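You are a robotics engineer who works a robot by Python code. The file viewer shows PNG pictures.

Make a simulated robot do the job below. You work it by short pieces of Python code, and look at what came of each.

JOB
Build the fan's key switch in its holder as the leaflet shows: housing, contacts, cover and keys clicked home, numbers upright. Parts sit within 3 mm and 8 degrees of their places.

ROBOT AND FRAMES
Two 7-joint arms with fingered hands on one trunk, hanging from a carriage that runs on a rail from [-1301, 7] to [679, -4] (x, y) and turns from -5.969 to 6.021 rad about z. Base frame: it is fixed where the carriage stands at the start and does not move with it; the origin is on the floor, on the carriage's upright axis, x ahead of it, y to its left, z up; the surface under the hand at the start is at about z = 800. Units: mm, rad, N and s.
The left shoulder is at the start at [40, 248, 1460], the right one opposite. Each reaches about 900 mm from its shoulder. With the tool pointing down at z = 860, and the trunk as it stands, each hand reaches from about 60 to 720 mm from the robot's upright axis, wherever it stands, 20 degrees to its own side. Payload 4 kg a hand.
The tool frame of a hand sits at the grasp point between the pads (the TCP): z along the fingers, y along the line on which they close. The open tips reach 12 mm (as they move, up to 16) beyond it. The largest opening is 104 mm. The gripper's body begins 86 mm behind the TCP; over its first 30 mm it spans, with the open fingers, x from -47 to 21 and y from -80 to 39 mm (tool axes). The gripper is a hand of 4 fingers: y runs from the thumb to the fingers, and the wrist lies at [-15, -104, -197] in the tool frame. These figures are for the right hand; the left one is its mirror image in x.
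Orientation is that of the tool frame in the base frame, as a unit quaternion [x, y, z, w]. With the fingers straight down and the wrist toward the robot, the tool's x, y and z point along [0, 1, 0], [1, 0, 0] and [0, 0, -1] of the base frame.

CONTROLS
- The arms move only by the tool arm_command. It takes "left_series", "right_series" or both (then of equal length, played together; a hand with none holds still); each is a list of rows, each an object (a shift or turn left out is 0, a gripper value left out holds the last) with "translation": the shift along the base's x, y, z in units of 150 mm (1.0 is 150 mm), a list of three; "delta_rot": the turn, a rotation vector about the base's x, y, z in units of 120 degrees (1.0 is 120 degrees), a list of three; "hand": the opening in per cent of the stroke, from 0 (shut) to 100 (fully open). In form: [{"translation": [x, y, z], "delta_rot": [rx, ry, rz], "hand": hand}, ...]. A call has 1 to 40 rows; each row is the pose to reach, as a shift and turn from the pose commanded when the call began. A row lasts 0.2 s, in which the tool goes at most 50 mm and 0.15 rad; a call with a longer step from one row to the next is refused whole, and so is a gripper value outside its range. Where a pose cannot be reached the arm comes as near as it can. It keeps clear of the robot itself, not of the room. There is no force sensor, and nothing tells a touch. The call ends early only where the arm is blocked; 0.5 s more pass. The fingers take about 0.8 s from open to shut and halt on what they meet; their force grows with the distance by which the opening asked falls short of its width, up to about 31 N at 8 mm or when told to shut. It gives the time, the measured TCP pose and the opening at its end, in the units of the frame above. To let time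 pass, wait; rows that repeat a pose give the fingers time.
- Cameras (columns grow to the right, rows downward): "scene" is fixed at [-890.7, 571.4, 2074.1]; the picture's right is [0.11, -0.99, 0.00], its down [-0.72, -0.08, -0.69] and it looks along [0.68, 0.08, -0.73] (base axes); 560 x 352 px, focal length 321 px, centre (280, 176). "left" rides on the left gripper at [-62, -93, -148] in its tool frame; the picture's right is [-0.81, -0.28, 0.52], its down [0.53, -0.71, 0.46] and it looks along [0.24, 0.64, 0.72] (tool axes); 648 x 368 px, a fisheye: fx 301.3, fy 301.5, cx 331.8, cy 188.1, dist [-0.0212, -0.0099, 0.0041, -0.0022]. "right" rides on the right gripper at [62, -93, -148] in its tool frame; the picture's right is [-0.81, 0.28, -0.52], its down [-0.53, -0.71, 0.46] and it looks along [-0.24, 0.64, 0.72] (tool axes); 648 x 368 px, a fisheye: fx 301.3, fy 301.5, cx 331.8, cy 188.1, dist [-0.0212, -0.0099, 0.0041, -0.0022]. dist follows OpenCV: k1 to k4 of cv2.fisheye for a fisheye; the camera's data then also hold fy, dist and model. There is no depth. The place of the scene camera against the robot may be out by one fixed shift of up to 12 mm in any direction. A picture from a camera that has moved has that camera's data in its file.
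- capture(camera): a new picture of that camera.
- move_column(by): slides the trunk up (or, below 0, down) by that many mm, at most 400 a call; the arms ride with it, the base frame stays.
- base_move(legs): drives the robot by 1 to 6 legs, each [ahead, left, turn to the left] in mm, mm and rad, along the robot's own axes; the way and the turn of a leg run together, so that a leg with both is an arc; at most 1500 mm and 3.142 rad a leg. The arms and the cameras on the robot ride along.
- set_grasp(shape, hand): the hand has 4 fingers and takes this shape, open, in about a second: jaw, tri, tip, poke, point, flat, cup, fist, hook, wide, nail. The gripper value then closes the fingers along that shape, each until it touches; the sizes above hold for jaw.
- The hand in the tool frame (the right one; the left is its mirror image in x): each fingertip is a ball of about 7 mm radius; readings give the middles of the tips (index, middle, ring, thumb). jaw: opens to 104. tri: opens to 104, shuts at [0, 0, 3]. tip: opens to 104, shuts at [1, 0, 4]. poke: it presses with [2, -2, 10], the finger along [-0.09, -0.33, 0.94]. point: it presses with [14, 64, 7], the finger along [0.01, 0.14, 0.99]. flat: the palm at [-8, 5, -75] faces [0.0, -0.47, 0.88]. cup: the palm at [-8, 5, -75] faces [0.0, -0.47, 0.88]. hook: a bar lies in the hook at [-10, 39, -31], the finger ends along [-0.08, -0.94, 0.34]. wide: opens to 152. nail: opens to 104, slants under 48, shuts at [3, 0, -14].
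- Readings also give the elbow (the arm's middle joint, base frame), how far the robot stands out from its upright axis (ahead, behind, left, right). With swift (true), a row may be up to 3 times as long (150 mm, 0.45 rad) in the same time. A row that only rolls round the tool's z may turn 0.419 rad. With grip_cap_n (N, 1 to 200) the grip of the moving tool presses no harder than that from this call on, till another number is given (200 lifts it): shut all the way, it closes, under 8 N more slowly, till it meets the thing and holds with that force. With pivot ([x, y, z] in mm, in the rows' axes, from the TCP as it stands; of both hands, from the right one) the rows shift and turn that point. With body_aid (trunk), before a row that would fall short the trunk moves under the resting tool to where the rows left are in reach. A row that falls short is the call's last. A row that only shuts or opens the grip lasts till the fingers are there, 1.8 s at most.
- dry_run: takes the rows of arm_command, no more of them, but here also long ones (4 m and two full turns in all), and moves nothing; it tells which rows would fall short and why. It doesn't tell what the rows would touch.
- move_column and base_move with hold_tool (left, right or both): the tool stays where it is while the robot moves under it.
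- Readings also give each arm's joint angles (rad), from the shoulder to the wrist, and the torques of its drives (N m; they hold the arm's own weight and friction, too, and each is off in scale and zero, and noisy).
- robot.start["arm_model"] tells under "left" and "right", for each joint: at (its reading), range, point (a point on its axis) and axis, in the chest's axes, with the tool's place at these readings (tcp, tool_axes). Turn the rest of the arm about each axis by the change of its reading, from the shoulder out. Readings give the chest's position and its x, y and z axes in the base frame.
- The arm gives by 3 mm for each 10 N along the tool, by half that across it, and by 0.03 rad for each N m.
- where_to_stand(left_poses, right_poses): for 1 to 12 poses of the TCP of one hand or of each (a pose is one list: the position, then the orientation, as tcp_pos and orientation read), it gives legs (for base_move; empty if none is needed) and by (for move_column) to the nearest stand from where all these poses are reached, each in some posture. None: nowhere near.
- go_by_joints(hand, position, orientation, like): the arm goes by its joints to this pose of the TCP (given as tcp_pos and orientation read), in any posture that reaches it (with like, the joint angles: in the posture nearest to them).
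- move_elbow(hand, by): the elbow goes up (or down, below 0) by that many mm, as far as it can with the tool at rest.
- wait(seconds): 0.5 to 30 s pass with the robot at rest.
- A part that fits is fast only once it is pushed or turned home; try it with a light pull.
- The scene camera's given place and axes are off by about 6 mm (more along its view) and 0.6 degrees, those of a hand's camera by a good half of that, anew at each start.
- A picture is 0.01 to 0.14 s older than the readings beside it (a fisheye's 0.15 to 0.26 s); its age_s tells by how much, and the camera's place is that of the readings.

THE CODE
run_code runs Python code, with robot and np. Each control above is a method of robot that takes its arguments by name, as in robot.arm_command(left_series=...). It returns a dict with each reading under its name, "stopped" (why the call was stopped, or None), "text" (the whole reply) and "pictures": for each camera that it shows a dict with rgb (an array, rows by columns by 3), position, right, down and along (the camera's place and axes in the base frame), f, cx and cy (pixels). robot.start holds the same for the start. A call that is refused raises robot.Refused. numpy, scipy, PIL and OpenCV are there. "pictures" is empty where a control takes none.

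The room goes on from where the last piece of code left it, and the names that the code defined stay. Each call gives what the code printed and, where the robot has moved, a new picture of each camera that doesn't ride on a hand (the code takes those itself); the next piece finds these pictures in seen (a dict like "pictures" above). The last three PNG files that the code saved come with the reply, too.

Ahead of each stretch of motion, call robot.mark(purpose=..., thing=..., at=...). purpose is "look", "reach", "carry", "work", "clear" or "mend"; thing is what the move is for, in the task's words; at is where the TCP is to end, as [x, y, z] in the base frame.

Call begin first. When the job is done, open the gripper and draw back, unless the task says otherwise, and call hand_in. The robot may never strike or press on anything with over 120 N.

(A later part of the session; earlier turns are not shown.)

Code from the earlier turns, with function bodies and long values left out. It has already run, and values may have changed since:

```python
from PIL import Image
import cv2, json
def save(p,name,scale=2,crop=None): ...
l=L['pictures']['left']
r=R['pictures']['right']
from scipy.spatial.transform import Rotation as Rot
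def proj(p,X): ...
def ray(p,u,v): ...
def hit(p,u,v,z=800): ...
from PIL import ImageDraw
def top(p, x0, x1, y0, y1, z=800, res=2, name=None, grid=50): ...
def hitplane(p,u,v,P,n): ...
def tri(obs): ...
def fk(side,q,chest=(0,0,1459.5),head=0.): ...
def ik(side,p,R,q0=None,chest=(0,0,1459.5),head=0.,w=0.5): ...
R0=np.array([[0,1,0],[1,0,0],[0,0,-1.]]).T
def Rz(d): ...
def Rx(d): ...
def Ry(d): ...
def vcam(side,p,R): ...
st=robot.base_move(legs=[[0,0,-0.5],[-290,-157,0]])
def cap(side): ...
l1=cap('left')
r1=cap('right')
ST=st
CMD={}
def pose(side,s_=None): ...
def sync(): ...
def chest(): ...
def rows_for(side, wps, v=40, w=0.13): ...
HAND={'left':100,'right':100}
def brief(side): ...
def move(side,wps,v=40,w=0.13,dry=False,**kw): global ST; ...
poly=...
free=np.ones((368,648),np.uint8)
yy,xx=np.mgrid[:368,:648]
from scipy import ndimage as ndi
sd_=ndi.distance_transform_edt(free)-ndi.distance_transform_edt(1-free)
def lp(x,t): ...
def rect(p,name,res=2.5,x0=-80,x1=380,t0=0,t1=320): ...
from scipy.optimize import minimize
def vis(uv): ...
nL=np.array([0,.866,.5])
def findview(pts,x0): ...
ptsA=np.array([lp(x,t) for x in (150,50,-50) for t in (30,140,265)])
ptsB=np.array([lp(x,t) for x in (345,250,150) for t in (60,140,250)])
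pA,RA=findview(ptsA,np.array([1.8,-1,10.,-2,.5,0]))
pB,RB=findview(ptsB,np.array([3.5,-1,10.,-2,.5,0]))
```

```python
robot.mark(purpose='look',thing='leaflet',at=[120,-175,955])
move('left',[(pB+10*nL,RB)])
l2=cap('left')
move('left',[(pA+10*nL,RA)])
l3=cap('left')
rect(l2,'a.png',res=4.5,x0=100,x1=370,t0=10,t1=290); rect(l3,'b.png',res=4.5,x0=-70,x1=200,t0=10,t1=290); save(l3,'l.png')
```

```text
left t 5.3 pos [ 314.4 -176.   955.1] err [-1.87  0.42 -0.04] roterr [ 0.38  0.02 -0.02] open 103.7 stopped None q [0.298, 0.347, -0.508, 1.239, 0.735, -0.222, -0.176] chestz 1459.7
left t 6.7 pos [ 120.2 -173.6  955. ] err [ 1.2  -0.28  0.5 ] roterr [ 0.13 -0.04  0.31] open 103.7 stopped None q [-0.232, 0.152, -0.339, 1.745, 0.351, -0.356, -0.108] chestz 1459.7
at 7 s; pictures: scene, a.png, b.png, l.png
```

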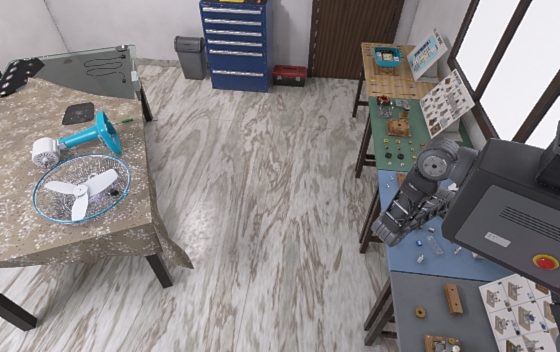

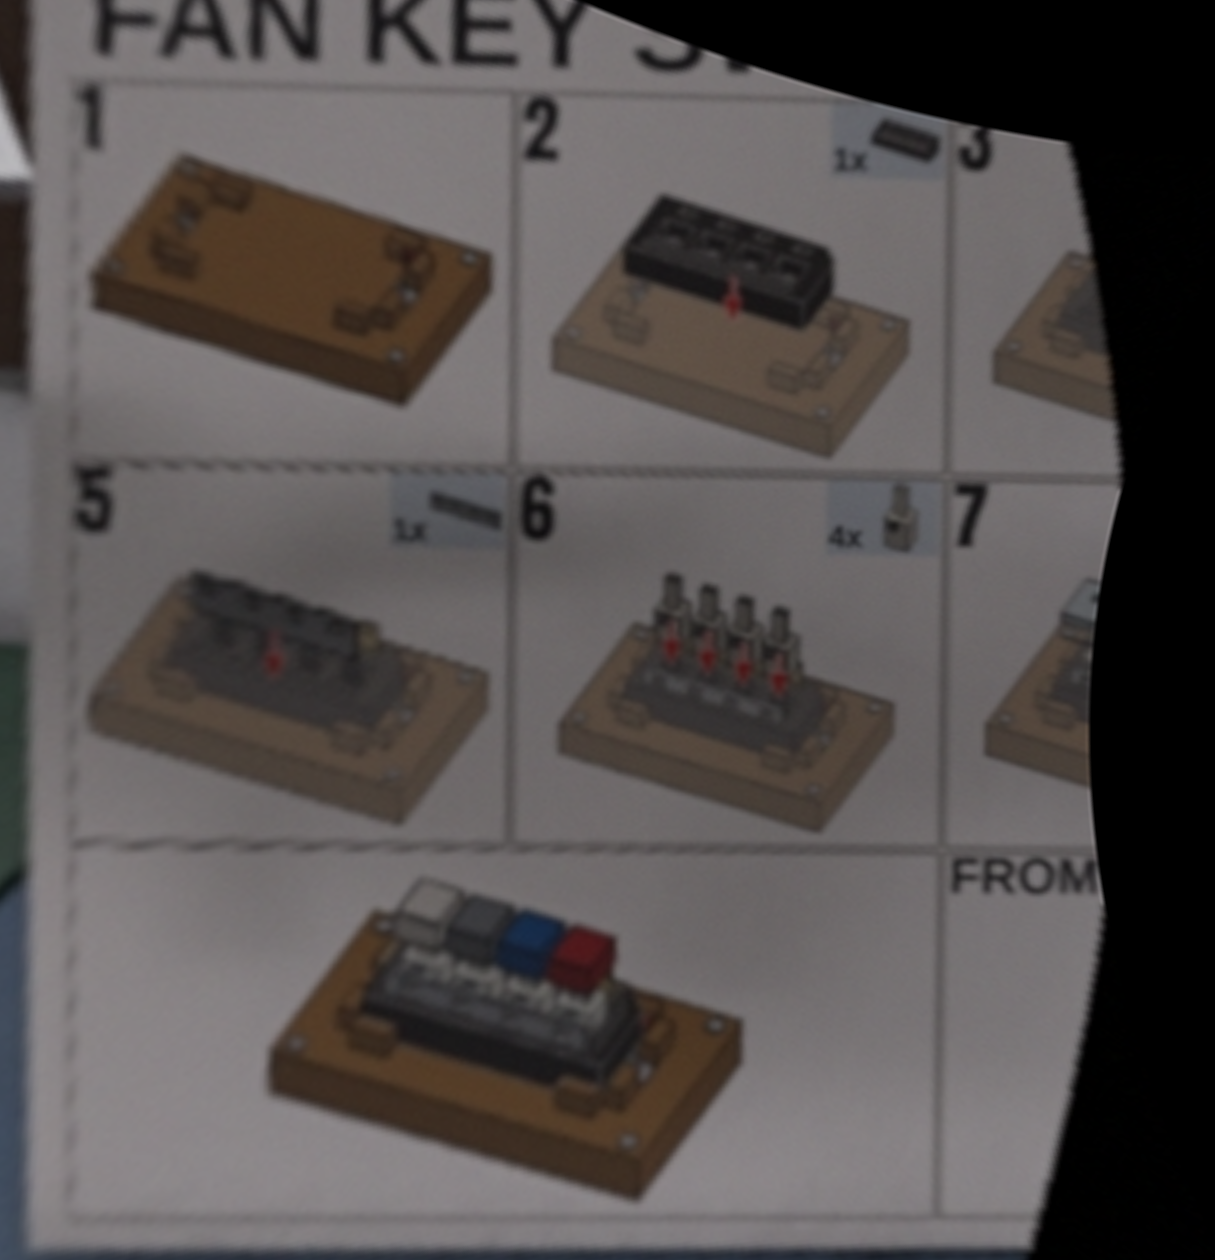

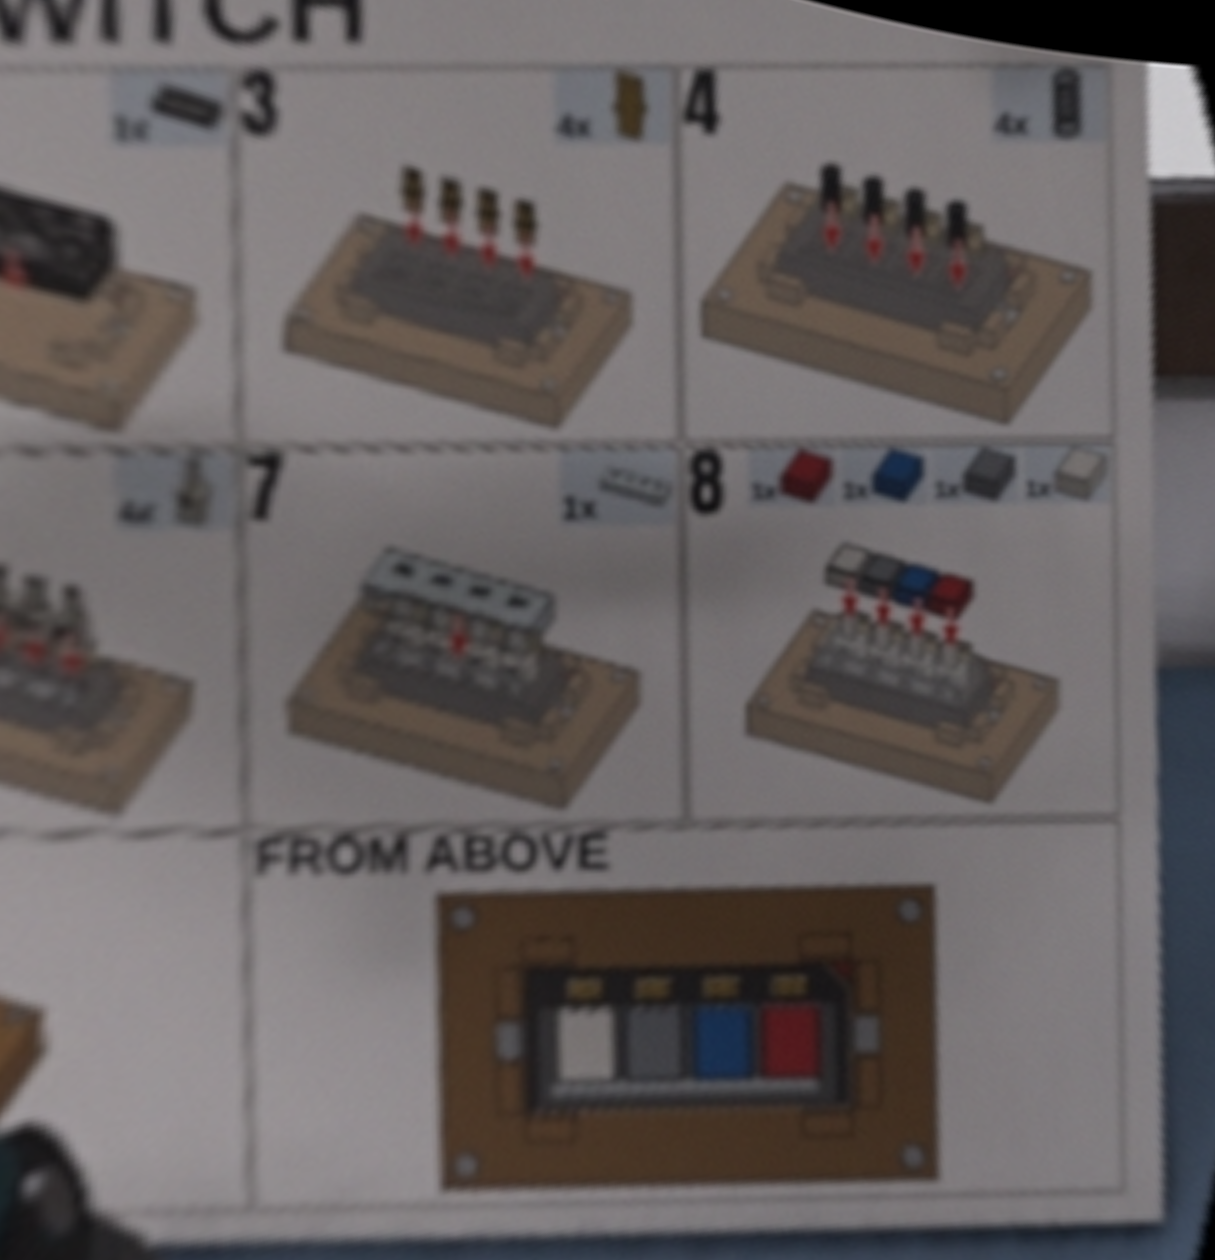

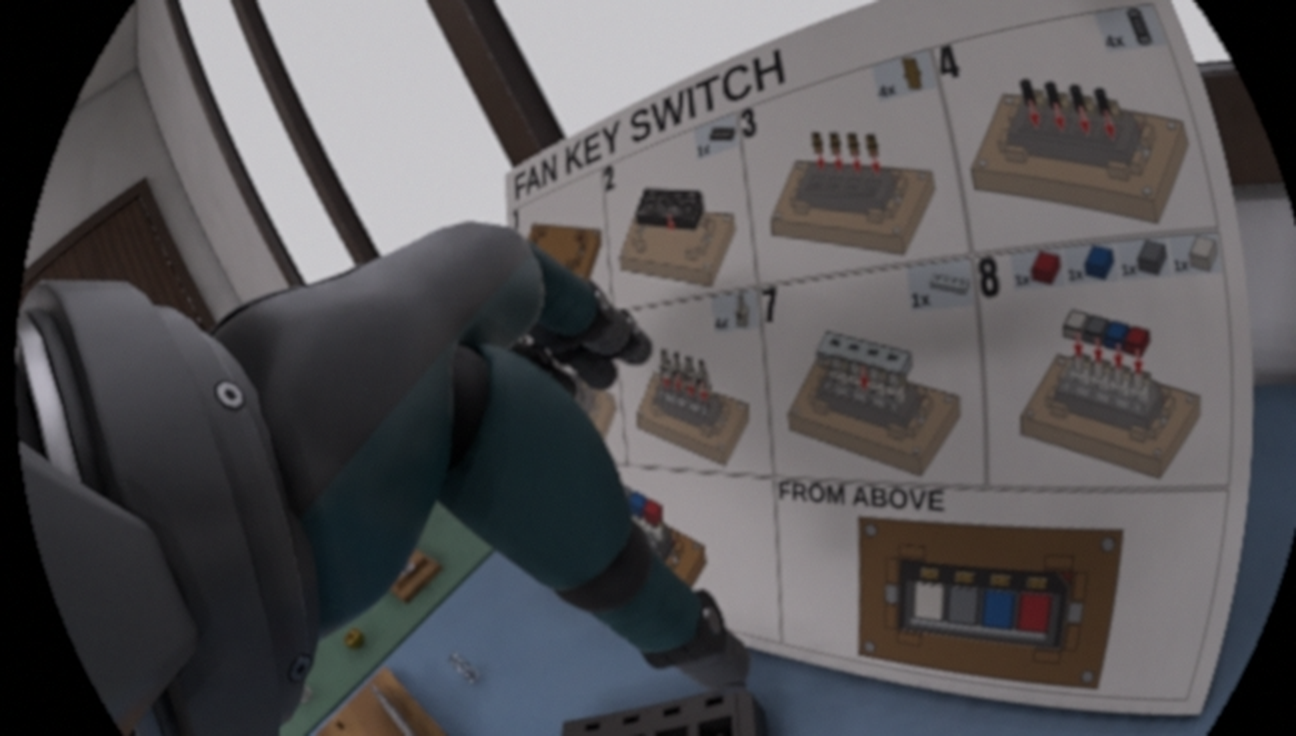

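```python
def zoom(p,u0,v0,u1,v1,sc=8,name=None,gam=0.7,marks=None,tick=10):
    im=p['rgb'].astype(np.float32)/255
    M=np.array([[1/sc,0,u0],[0,1/sc,v0]],np.float32)
    o=cv2.warpAffine(im,M,(int((u1-u0)*sc),int((v1-v0)*sc)),flags=cv2.INTER_CUBIC|cv2.WARP_INVERSE_MAP)
    o=(np.clip(o,0,1)**gam*255).astype(np.uint8); I=Image.fromarray(o); D=ImageDraw.Draw(I)
    for u in range(int(np.ceil(u0/tick)*tick),int(u1),tick):
        D.line([(u-u0)*sc,0,(u-u0)*sc,6],fill=(255,255,0)); D.text(((u-u0)*sc-8,7),str(u),fill=(255,255,0))
    for v in range(int(np.ceil(v0/tick)*tick),int(v1),tick):
        D.line([0,(v-v0)*sc,6,(v-v0)*sc],fill=(255,255,0)); D.text((8,(v-v0)*sc-5),str(v),fill=(255,255,0))
    if marks is not None:
        for u,v in marks:
            a,b=(u-u0)*sc,(v-v0)*sc; D.line([a-4,b,a+4,b],fill=(0,255,0)); D.line([a,b-4,a,b+4],fill=(0,255,0))
    if name: I.save(name)
    return I
zoom(l1,500,230,630,368,8,'a.png'); zoom(r1,10,70,210,300,5.5,'b.png')
rect(l2,'c.png',res=10,x0=255,x1=365,t0=100,t1=190)
```

```text
at 7 s; pictures: a.png, b.png, c.png
```

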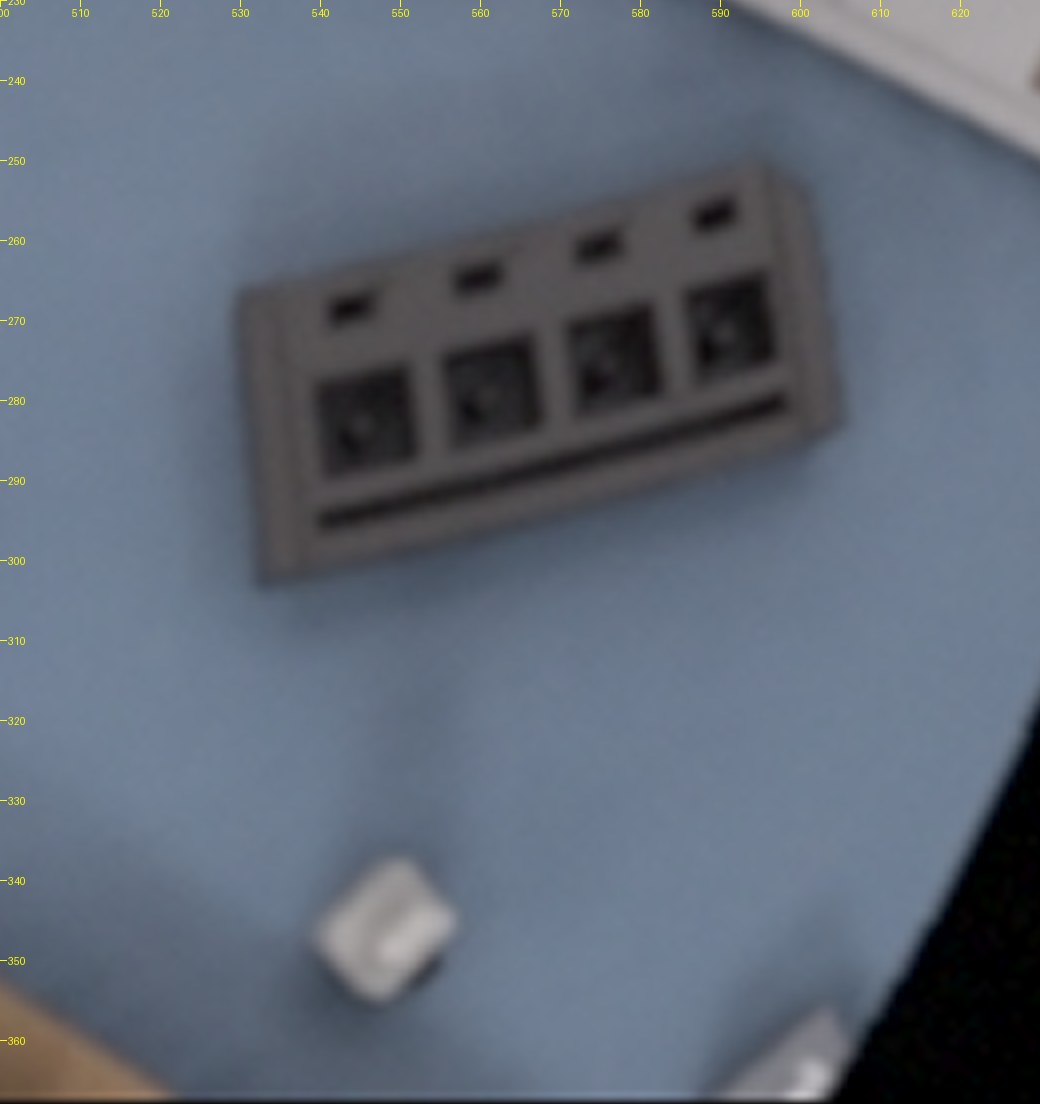

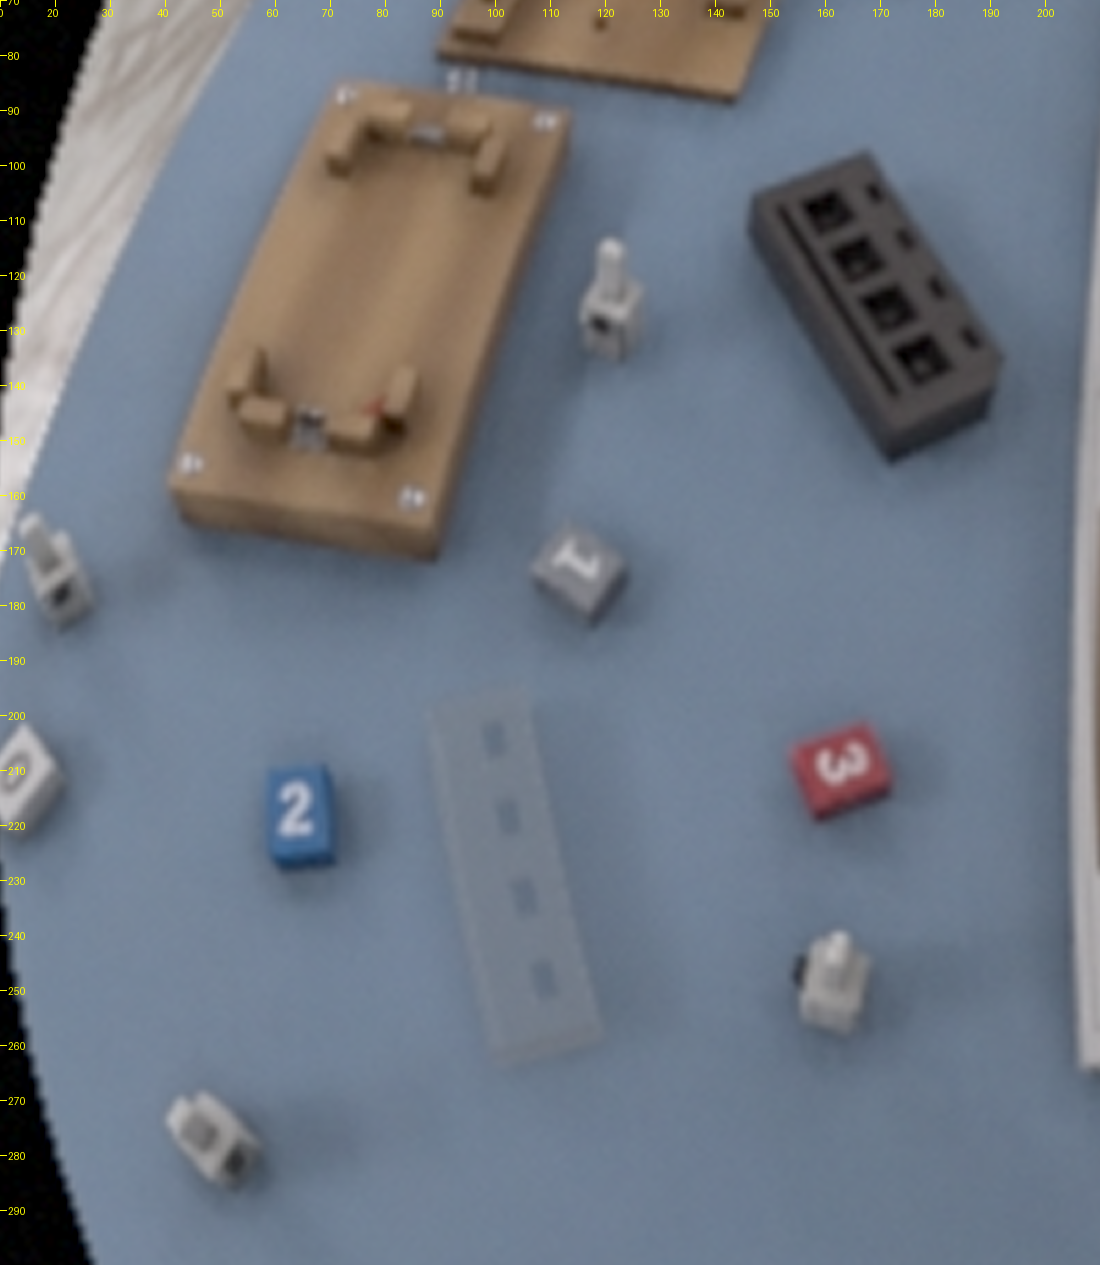

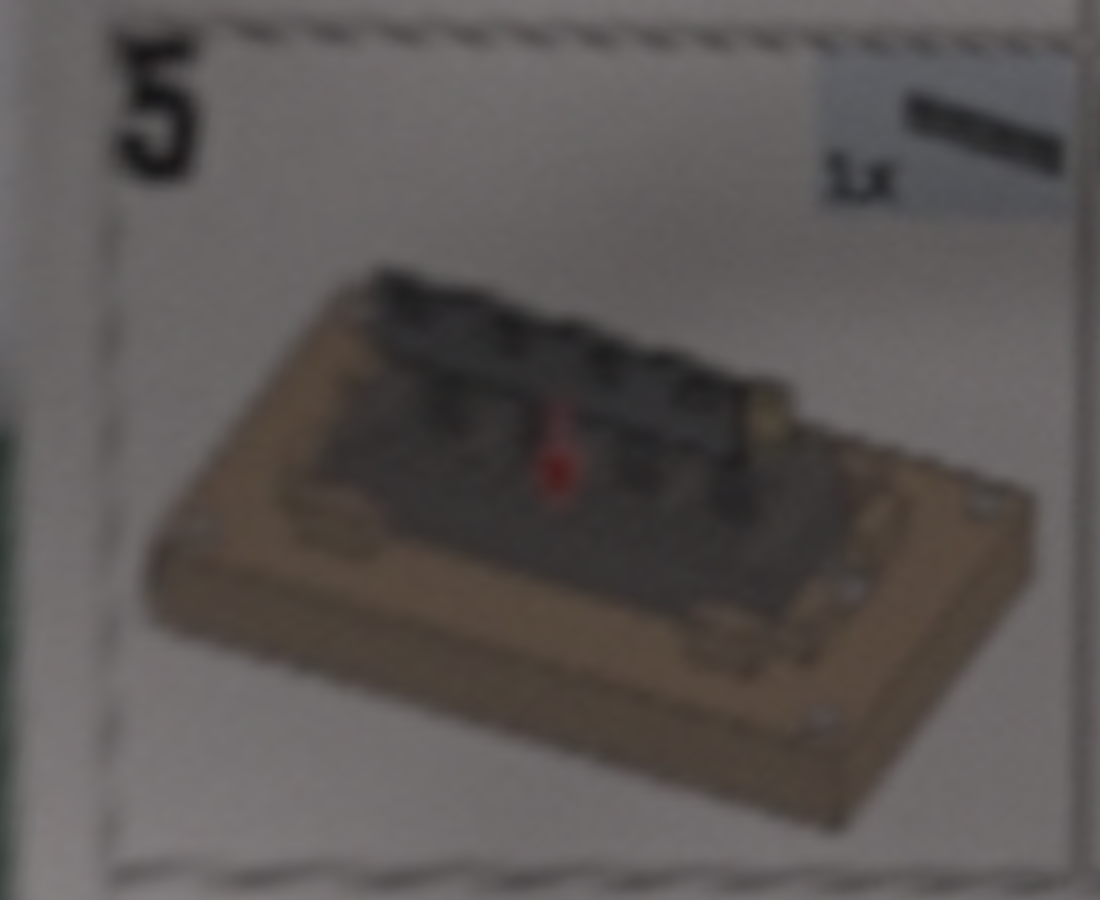

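```python
sl=[(544,268.4),(559.6,264.6),(574.8,260.7),(589.2,256.7)]; sr=[(168.7,104.8),(174.4,113.3),(180.3,122.2),(186.2,131.2)]
for a,b in zip(sl,sr): print(tri([(l1,*a),(r1,*b)]))
print('screws',tri([(r,177/2,550/2),(r1,72.8,87.4)]),tri([(r,272.5/2,622/2),(r1,109,92),(l1,973/2,706/2)]))
print(hit(r1,44.5,154.3,822),hit(r1,84.8,160.4,822))
print('plunger top',tri([(l1,550,347),(r1,121,114.5)]))
top(l1,100,240,-180,-40,z=822,res=7,name='a.png',grid=20)
top(r1,-150,260,-180,170,z=815,res=3,name='b.png',grid=50)
```

```text
(array([ 216.46, -116.99,  817.19]), [array([-0.2,  1.2]), array([ 0.8, -0.2])])
(array([ 199.11, -130.98,  816.93]), [array([-0.2,  1.1]), array([ 0.7, -0.2])])
(array([ 181.51, -144.87,  816.8 ]), [array([-0.2,  1. ]), array([ 0.7, -0.2])])
(array([ 164.14, -158.27,  817.02]), [array([-0.2,  1. ]), array([ 0.7, -0.2])])
screws (array([222.12,  87.04, 818.52]), [array([-0.2, -0.1]), array([0.2, 0. ])]) (array([222.26,   5.55, 818.79]), [array([ 0.2, -0.7]), array([ 0.5, -0. ]), array([0.3, 1. ])])
[ 75.97  85.89 822.  ] [ 75.91   5.64 822.  ]
plunger top (array([158.94, -38.67, 839.  ]), [array([-0.2,  0.6]), array([ 0.4, -0. ])])
at 7 s; pictures: a.png, b.png
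```

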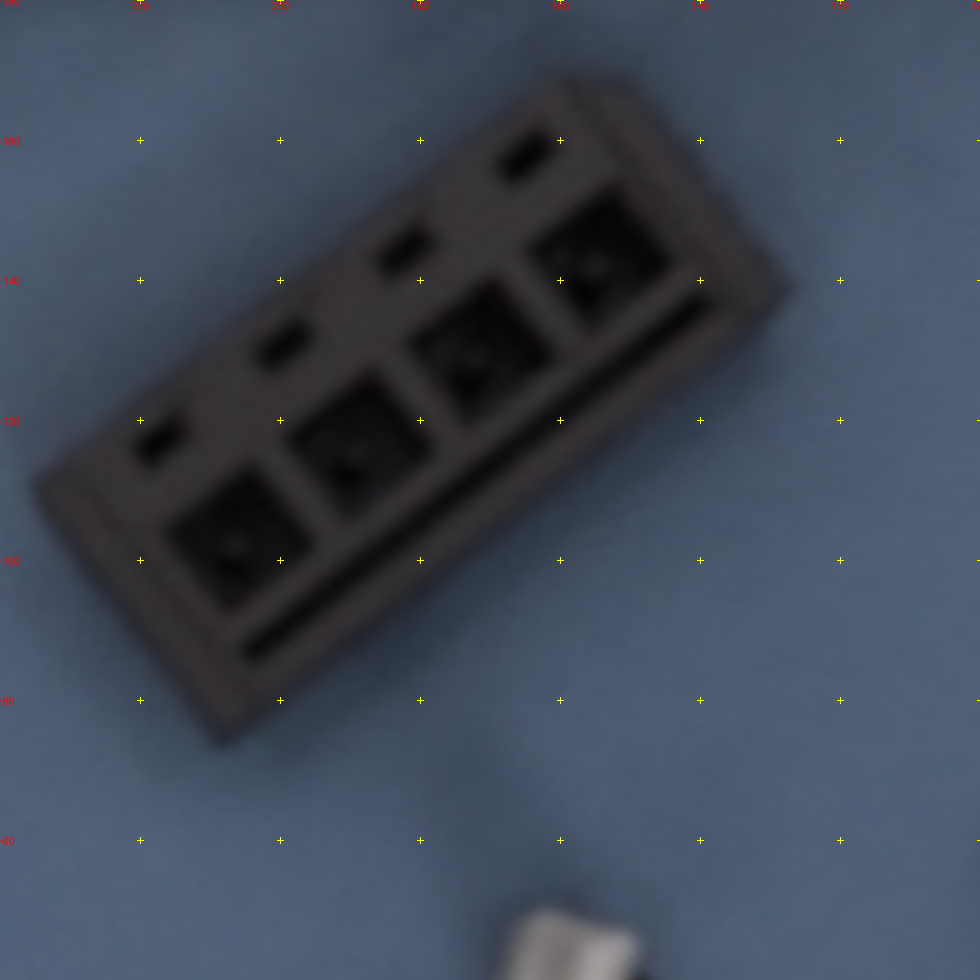

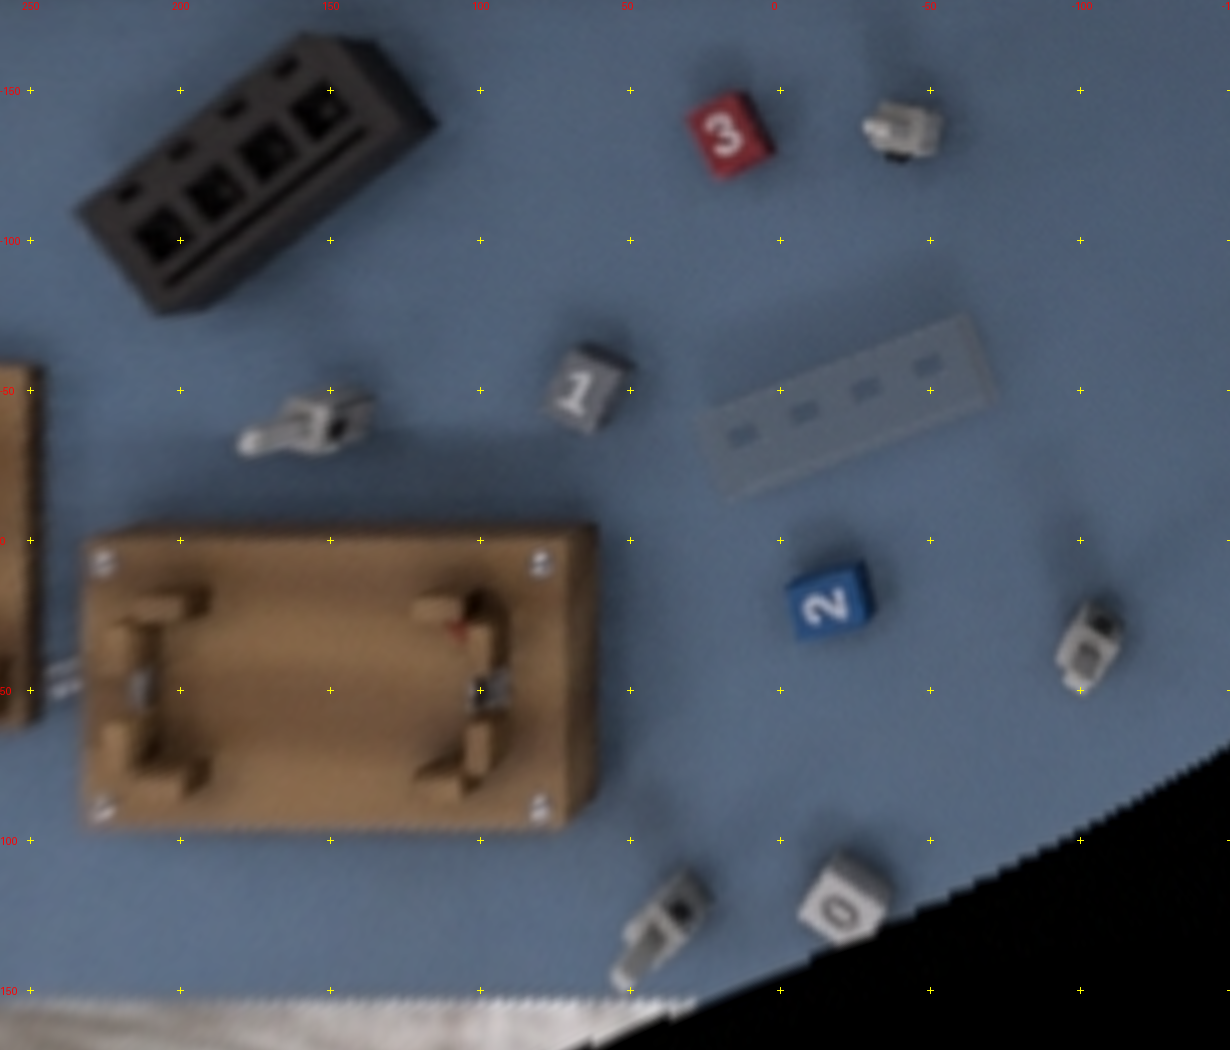

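```python
PICS={}
def cap(side,name=None):
    p=robot.capture(camera=side)['pictures'][side]; p=dict(p); p['side']=side
    p['tips']=np.array(ST[side+'_fingertips']); p['tp'],p['tR']=pose(side)
    if name: PICS[name]=p
    return p
def Ryaw(y): return Rz(y)@R0
robot.mark(purpose='reach',thing='housing',at=[179.5,-123.5,808])
move('left',[([179.5,-123.5,870],Ryaw(-51.7),68)])
l4=cap('left','l4'); print(ST['left_fingertips'])
zoom(l4,250,120,520,368,4.5,'a.png',marks=proj(l4,l4['tips']@l4['tR'].T+l4['tp']))
top(l4,100,240,-180,-40,z=817,res=7,name='b.png',grid=20)
```

```text
left t 8.4 pos [ 178.5 -123.1  871.3] err [-1.   0.4  1.3] roterr [ 0.15 -0.07 -0.02] open 73.8 stopped None q [0.063, 0.209, -0.393, 1.463, 0.251, -0.801, -0.054] chestz 1459.9
[[-6.1, 41.9, 4.9], [11.1, 43.3, 3.9], [27.6, 42.8, -0.5], [-0.3, -42.6, 3.2]]
at 8 s; pictures: scene, a.png, b.png
```

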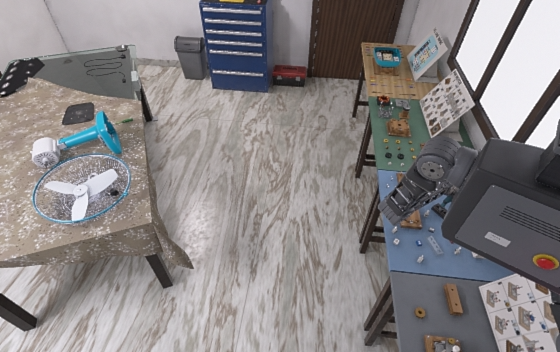

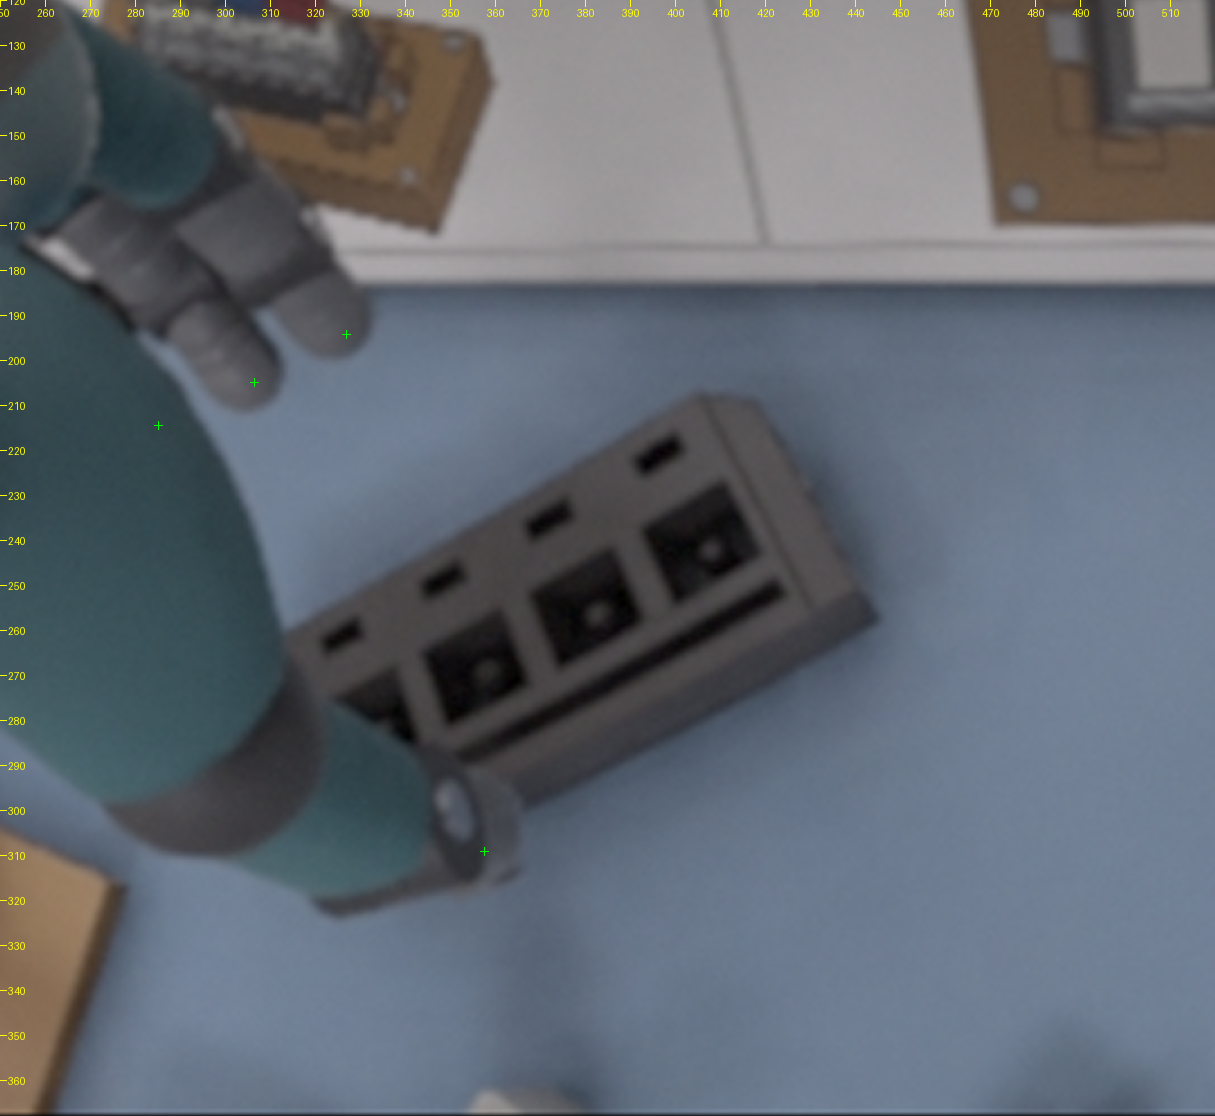

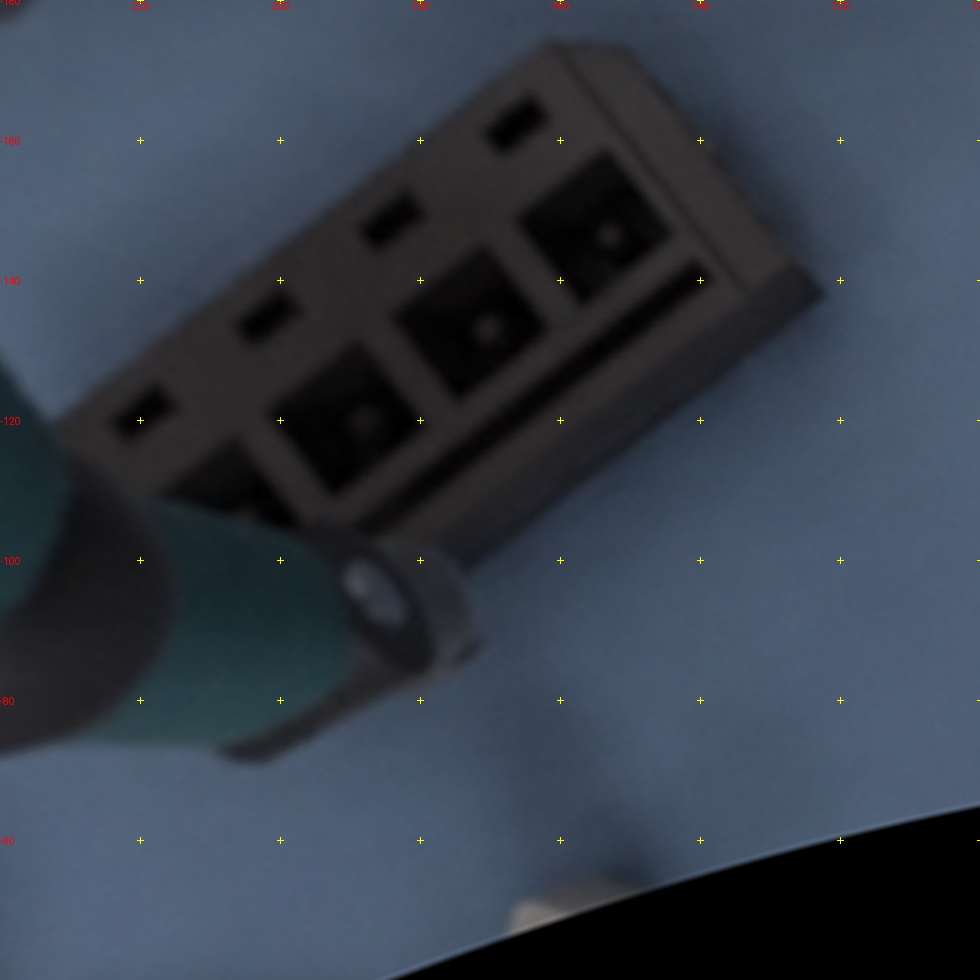

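```python
def mount(pic,pt,Rt): return Rt.T@(pic['position']-pt),Rt.T@np.stack([pic['right'],pic['down'],pic['along']],1)
np.set_printoptions(precision=3)
for nm,pic,ps in (('l',l,pose('left',robot.start)),('l1',l1,pose('left',st)),('l4',l4,(l4['tp'],l4['tR'])),('r',r,pose('right',robot.start)),('r1',r1,pose('right',st))):
    a,b=mount(pic,*ps); print(nm,a,b.T.ravel())
o=robot.capture(camera='left'); print(o.keys()); print(o['pictures']['left']['position'],l4['position'],np.abs(o['pictures']['left']['rgb'].astype(float)-l4['rgb']).mean())
np.set_printoptions(precision=2)
zoom(l4,280,160,345,220,16,'a.png',tick=5)
zoom(l3,275,145,340,205,16,'b.png',tick=5,marks=proj(vcam('left',np.zeros(3),np.eye(3)),np.array(st['left_fingertips'])))
zoom(r1,325,145,390,205,16,'c.png',tick=5,marks=proj(vcam('right',np.zeros(3),np.eye(3)),np.array(st['right_fingertips'])))
```

```text
l [ -63.792  -91.592 -147.12 ] [-0.811 -0.276  0.515  0.532 -0.713  0.456  0.242  0.644  0.726]
l1 [ -63.042  -92.062 -148.495] [-0.81  -0.275  0.518  0.532 -0.714  0.454  0.245  0.643  0.725]
l4 [ -62.664  -91.725 -148.447] [-0.811 -0.275  0.517  0.532 -0.714  0.455  0.244  0.644  0.725]
r [  61.791  -92.691 -147.819] [-0.811  0.275 -0.516 -0.532 -0.713  0.456 -0.243  0.644  0.725]
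r1 [  62.391  -92.703 -147.587] [-0.809  0.276 -0.519 -0.534 -0.714  0.453 -0.246  0.644  0.725]
dict_keys(['stopped', 'text', 'taken', 'pictures'])
[  72.3  -90.3 1019.7] [  72.3  -90.3 1019.7] 1.8945962493290391
at 8 s; pictures: a.png, b.png, c.png
```

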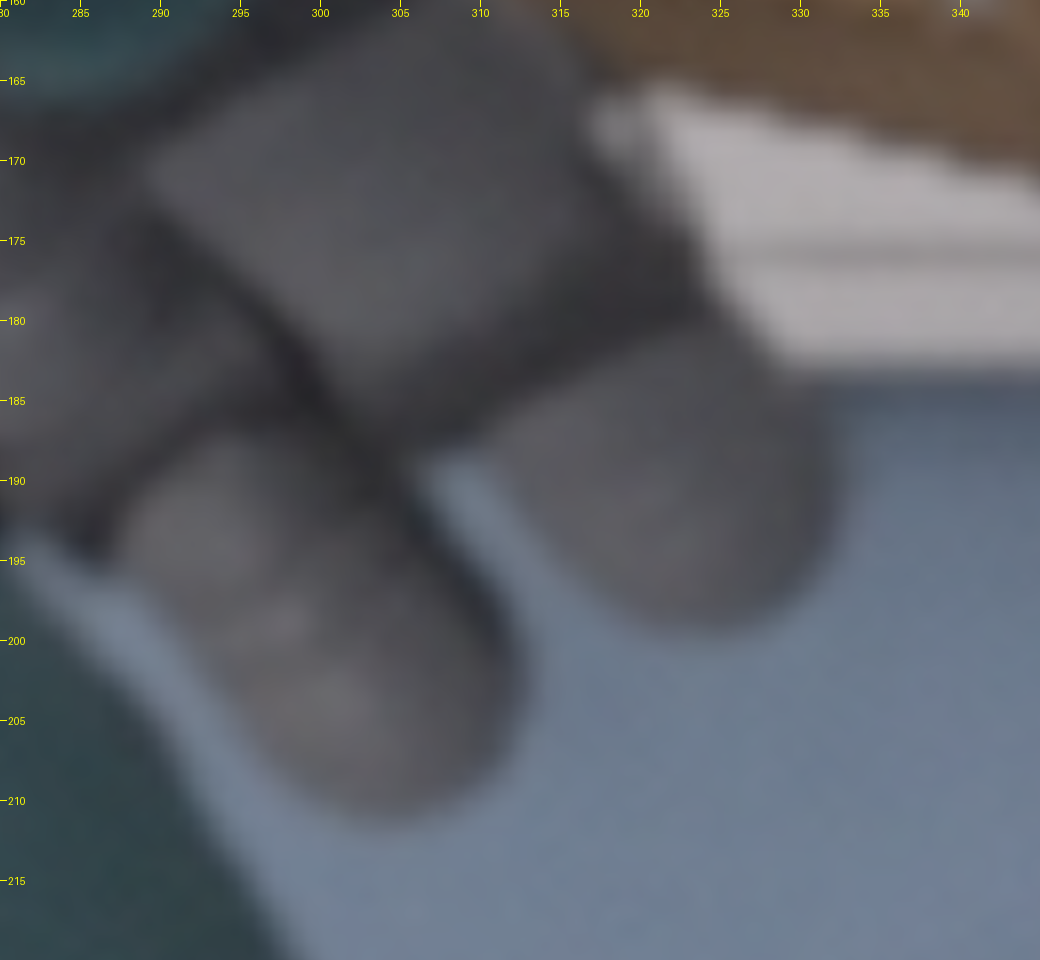

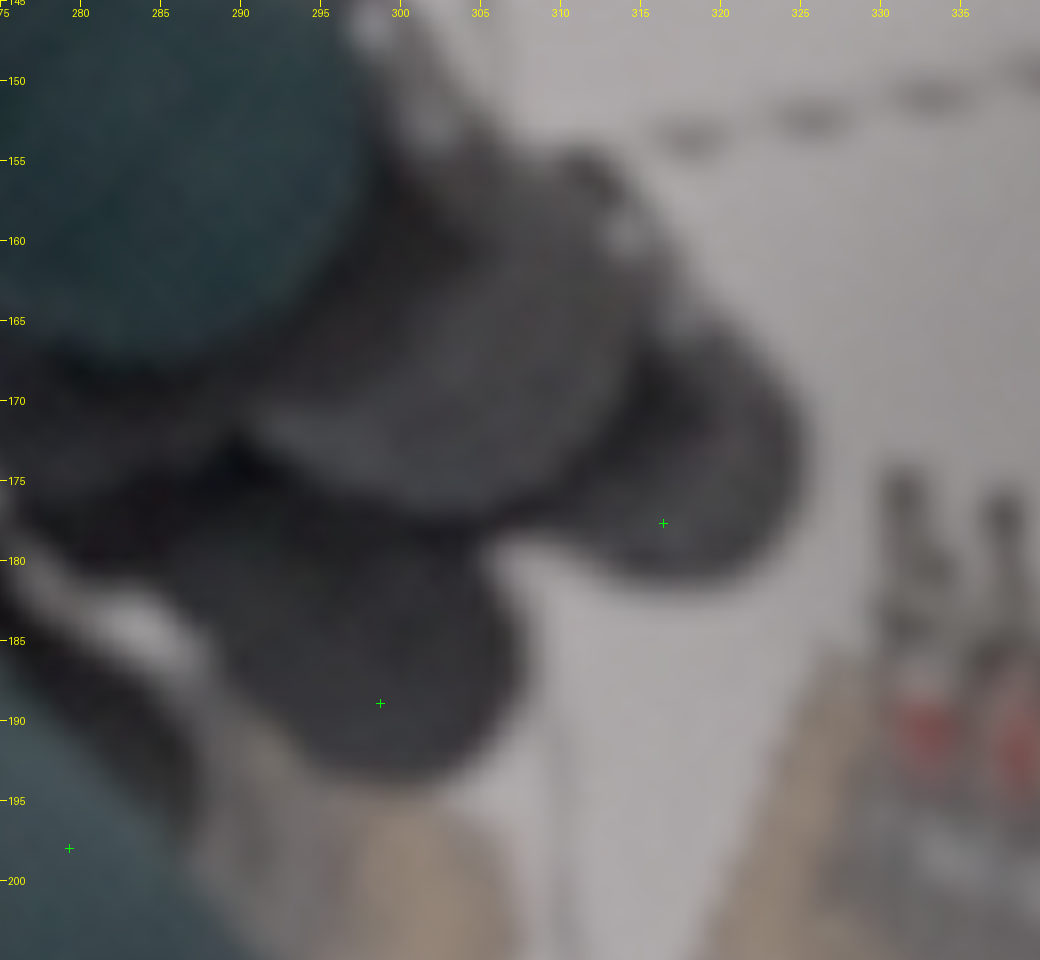

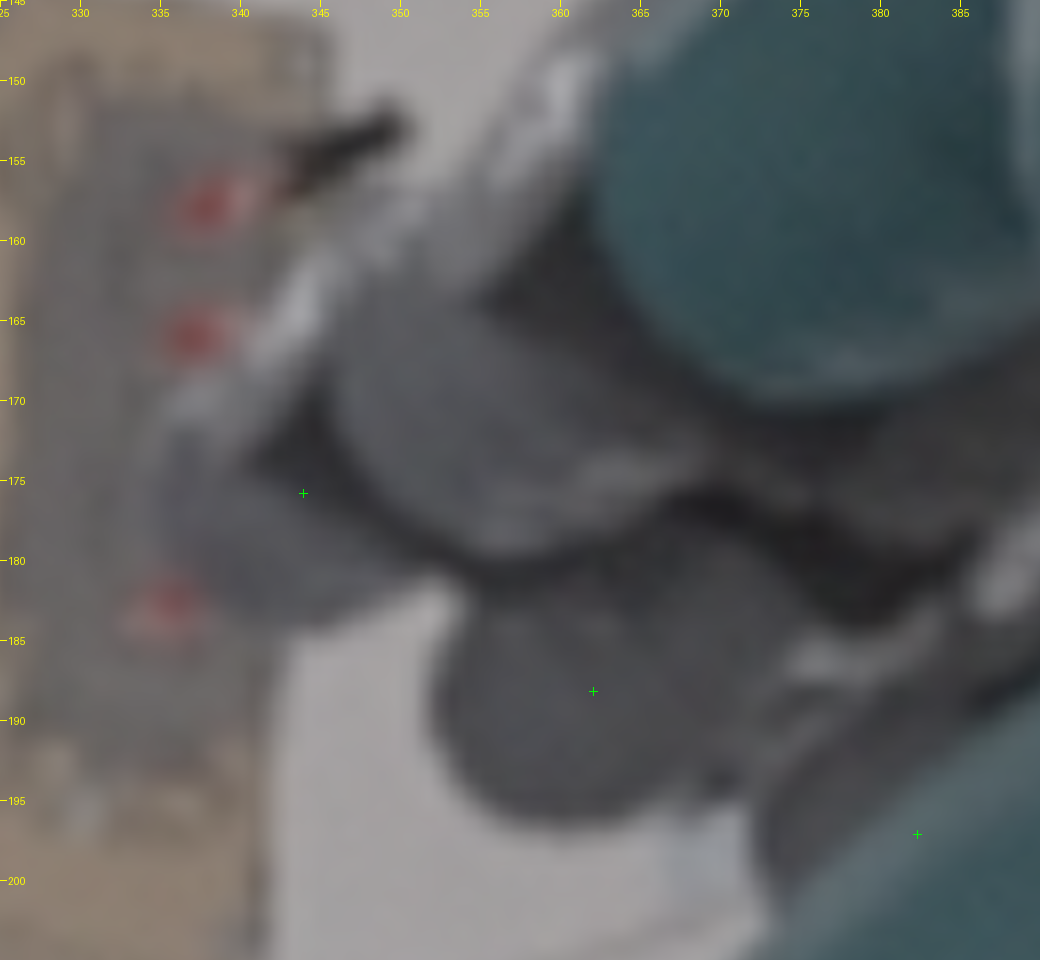

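```python
for nm,pic in (('l',l),('l1',l1),('l2',l2),('l3',l3),('r',r),('r1',r1)):
    pic['side']='left' if nm[0]=='l' else 'right'; PICS[nm]=pic
def rectg(p,res=2):
    xs=np.arange(380,-80,-1/res); ts=np.arange(320,0,-1/res); XX,TT=np.meshgrid(xs,ts)
    uv=proj(p,np.stack([XX,-192-TT*.5,803+TT*.866],-1)).astype(np.float32)
    g=cv2.remap(cv2.cvtColor(p['rgb'],cv2.COLOR_RGB2GRAY).astype(np.float32),uv[...,0],uv[...,1],cv2.INTER_CUBIC)
    m=cv2.remap((sd_ if p['side']=='left' else sd_[:,::-1]).astype(np.float32),uv[...,0],uv[...,1],cv2.INTER_LINEAR,borderValue=-1)>(6 if p['side']=='left' else 22)
    return g,m,uv
names=['l1','l2','l3','l4','r1','r']
RG={n:rectg(PICS[n]) for n in names}
def subpix(c):
    j,i=np.unravel_index(c.argmax(),c.shape)
    if not(0<j<c.shape[0]-1 and 0<i<c.shape[1]-1): return None
    Hs=np.array([[c[j,i+1]-2*c[j,i]+c[j,i-1],(c[j+1,i+1]-c[j+1,i-1]-c[j-1,i+1]+c[j-1,i-1])/4],[0,c[j+1,i]-2*c[j,i]+c[j-1,i]]]);Hs[1,0]=Hs[0,1]
    d=-np.linalg.solve(Hs,[(c[j,i+1]-c[j,i-1])/2,(c[j+1,i]-c[j-1,i])/2])
    return i+d[0],j+d[1],c[j,i]
TR=[]  # tracks: list of (pic,u,v,sigma)
for ref,xr in (('l2',(20,470)),('l3',(470,880))):
    g,m,uv=RG[ref]; mm=ndi.binary_erosion(m,iterations=24); mm[:,:xr[0]]=0; mm[:,xr[1]:]=0; mm[:40]=0; mm[-45:]=0
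    for x,y in cv2.goodFeaturesToTrack(cv2.GaussianBlur(g,(0,0),2),30,0.02,40,mask=mm.astype(np.uint8),blockSize=15)[:,0].astype(int):
        T=g[y-20:y+21,x-20:x+21]; tr=[(ref,*uv[y,x],0.25)]
        for n in names:
            if n==ref: continue
            g2,m2,uv2=RG[n]; S=18
            if y<38 or x<38 or not m2[y-26:y+27,x-26:x+27].all(): continue
            o=subpix(cv2.matchTemplate(g2[y-20-S:y+21+S,x-20-S:x+21+S],T,cv2.TM_CCOEFF_NORMED))
            if o and o[2]>.9:
                xx_,yy_=x+o[0]-S,y+o[1]-S
                tr.append((n,*[ndi.map_coordinates(uv2[...,k],[[yy_],[xx_]],order=1)[0] for k in (0,1)],0.25))
        if len(tr)>1: TR.append(tr)
print(len(TR),{n:sum(any(o[0]==n for o in t) for t in TR) for n in names})
def blob(p,u,v,rad=4,dark=True):
    g=cv2.cvtColor(p['rgb'],cv2.COLOR_RGB2GRAY).astype(float)
    for it in range(4):
        m=np.hypot(xx-u,yy-v)<=rad; a=g[m]; a=a if not dark else -a
        lo=np.percentile(a,25); hi=a.max(); w=np.clip(a-(lo+.3*(hi-lo)),0,.5*(hi-lo))
        u,v=(w*xx[m]).sum()/w.sum(),(w*yy[m]).sum()/w.sum()
    return u,v
s4=[(325.7,261.2),(348.5,248.7),(371.8,235.3),(396.2,220.7)]
HS=[]
for a,b,c in zip(sl,sr,s4):
    HS.append([('l1',*blob(l1,*a,5),.3),('r1',*blob(r1,*b,3),.3),('l4',*blob(l4,*c,8),.3)])
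print(np.array([[o[1:3] for o in t] for t in HS]).reshape(4,-1))
zoom(l3,270,330,400,368,9,'a.png');zoom(r,60,230,260,368,6,'b.png')
```

```text
39 {'l1': 15, 'l2': 22, 'l3': 21, 'l4': 7, 'r1': 27, 'r': 0}
[[543.84 268.51 168.91 104.99 326.01 261.36]
 [559.75 264.77 174.51 113.46 348.38 248.98]
 [574.83 260.92 180.23 122.37 371.9  235.49]
 [589.33 256.88 186.38 131.43 396.25 221.08]]
at 8 s; pictures: a.png, b.png
```

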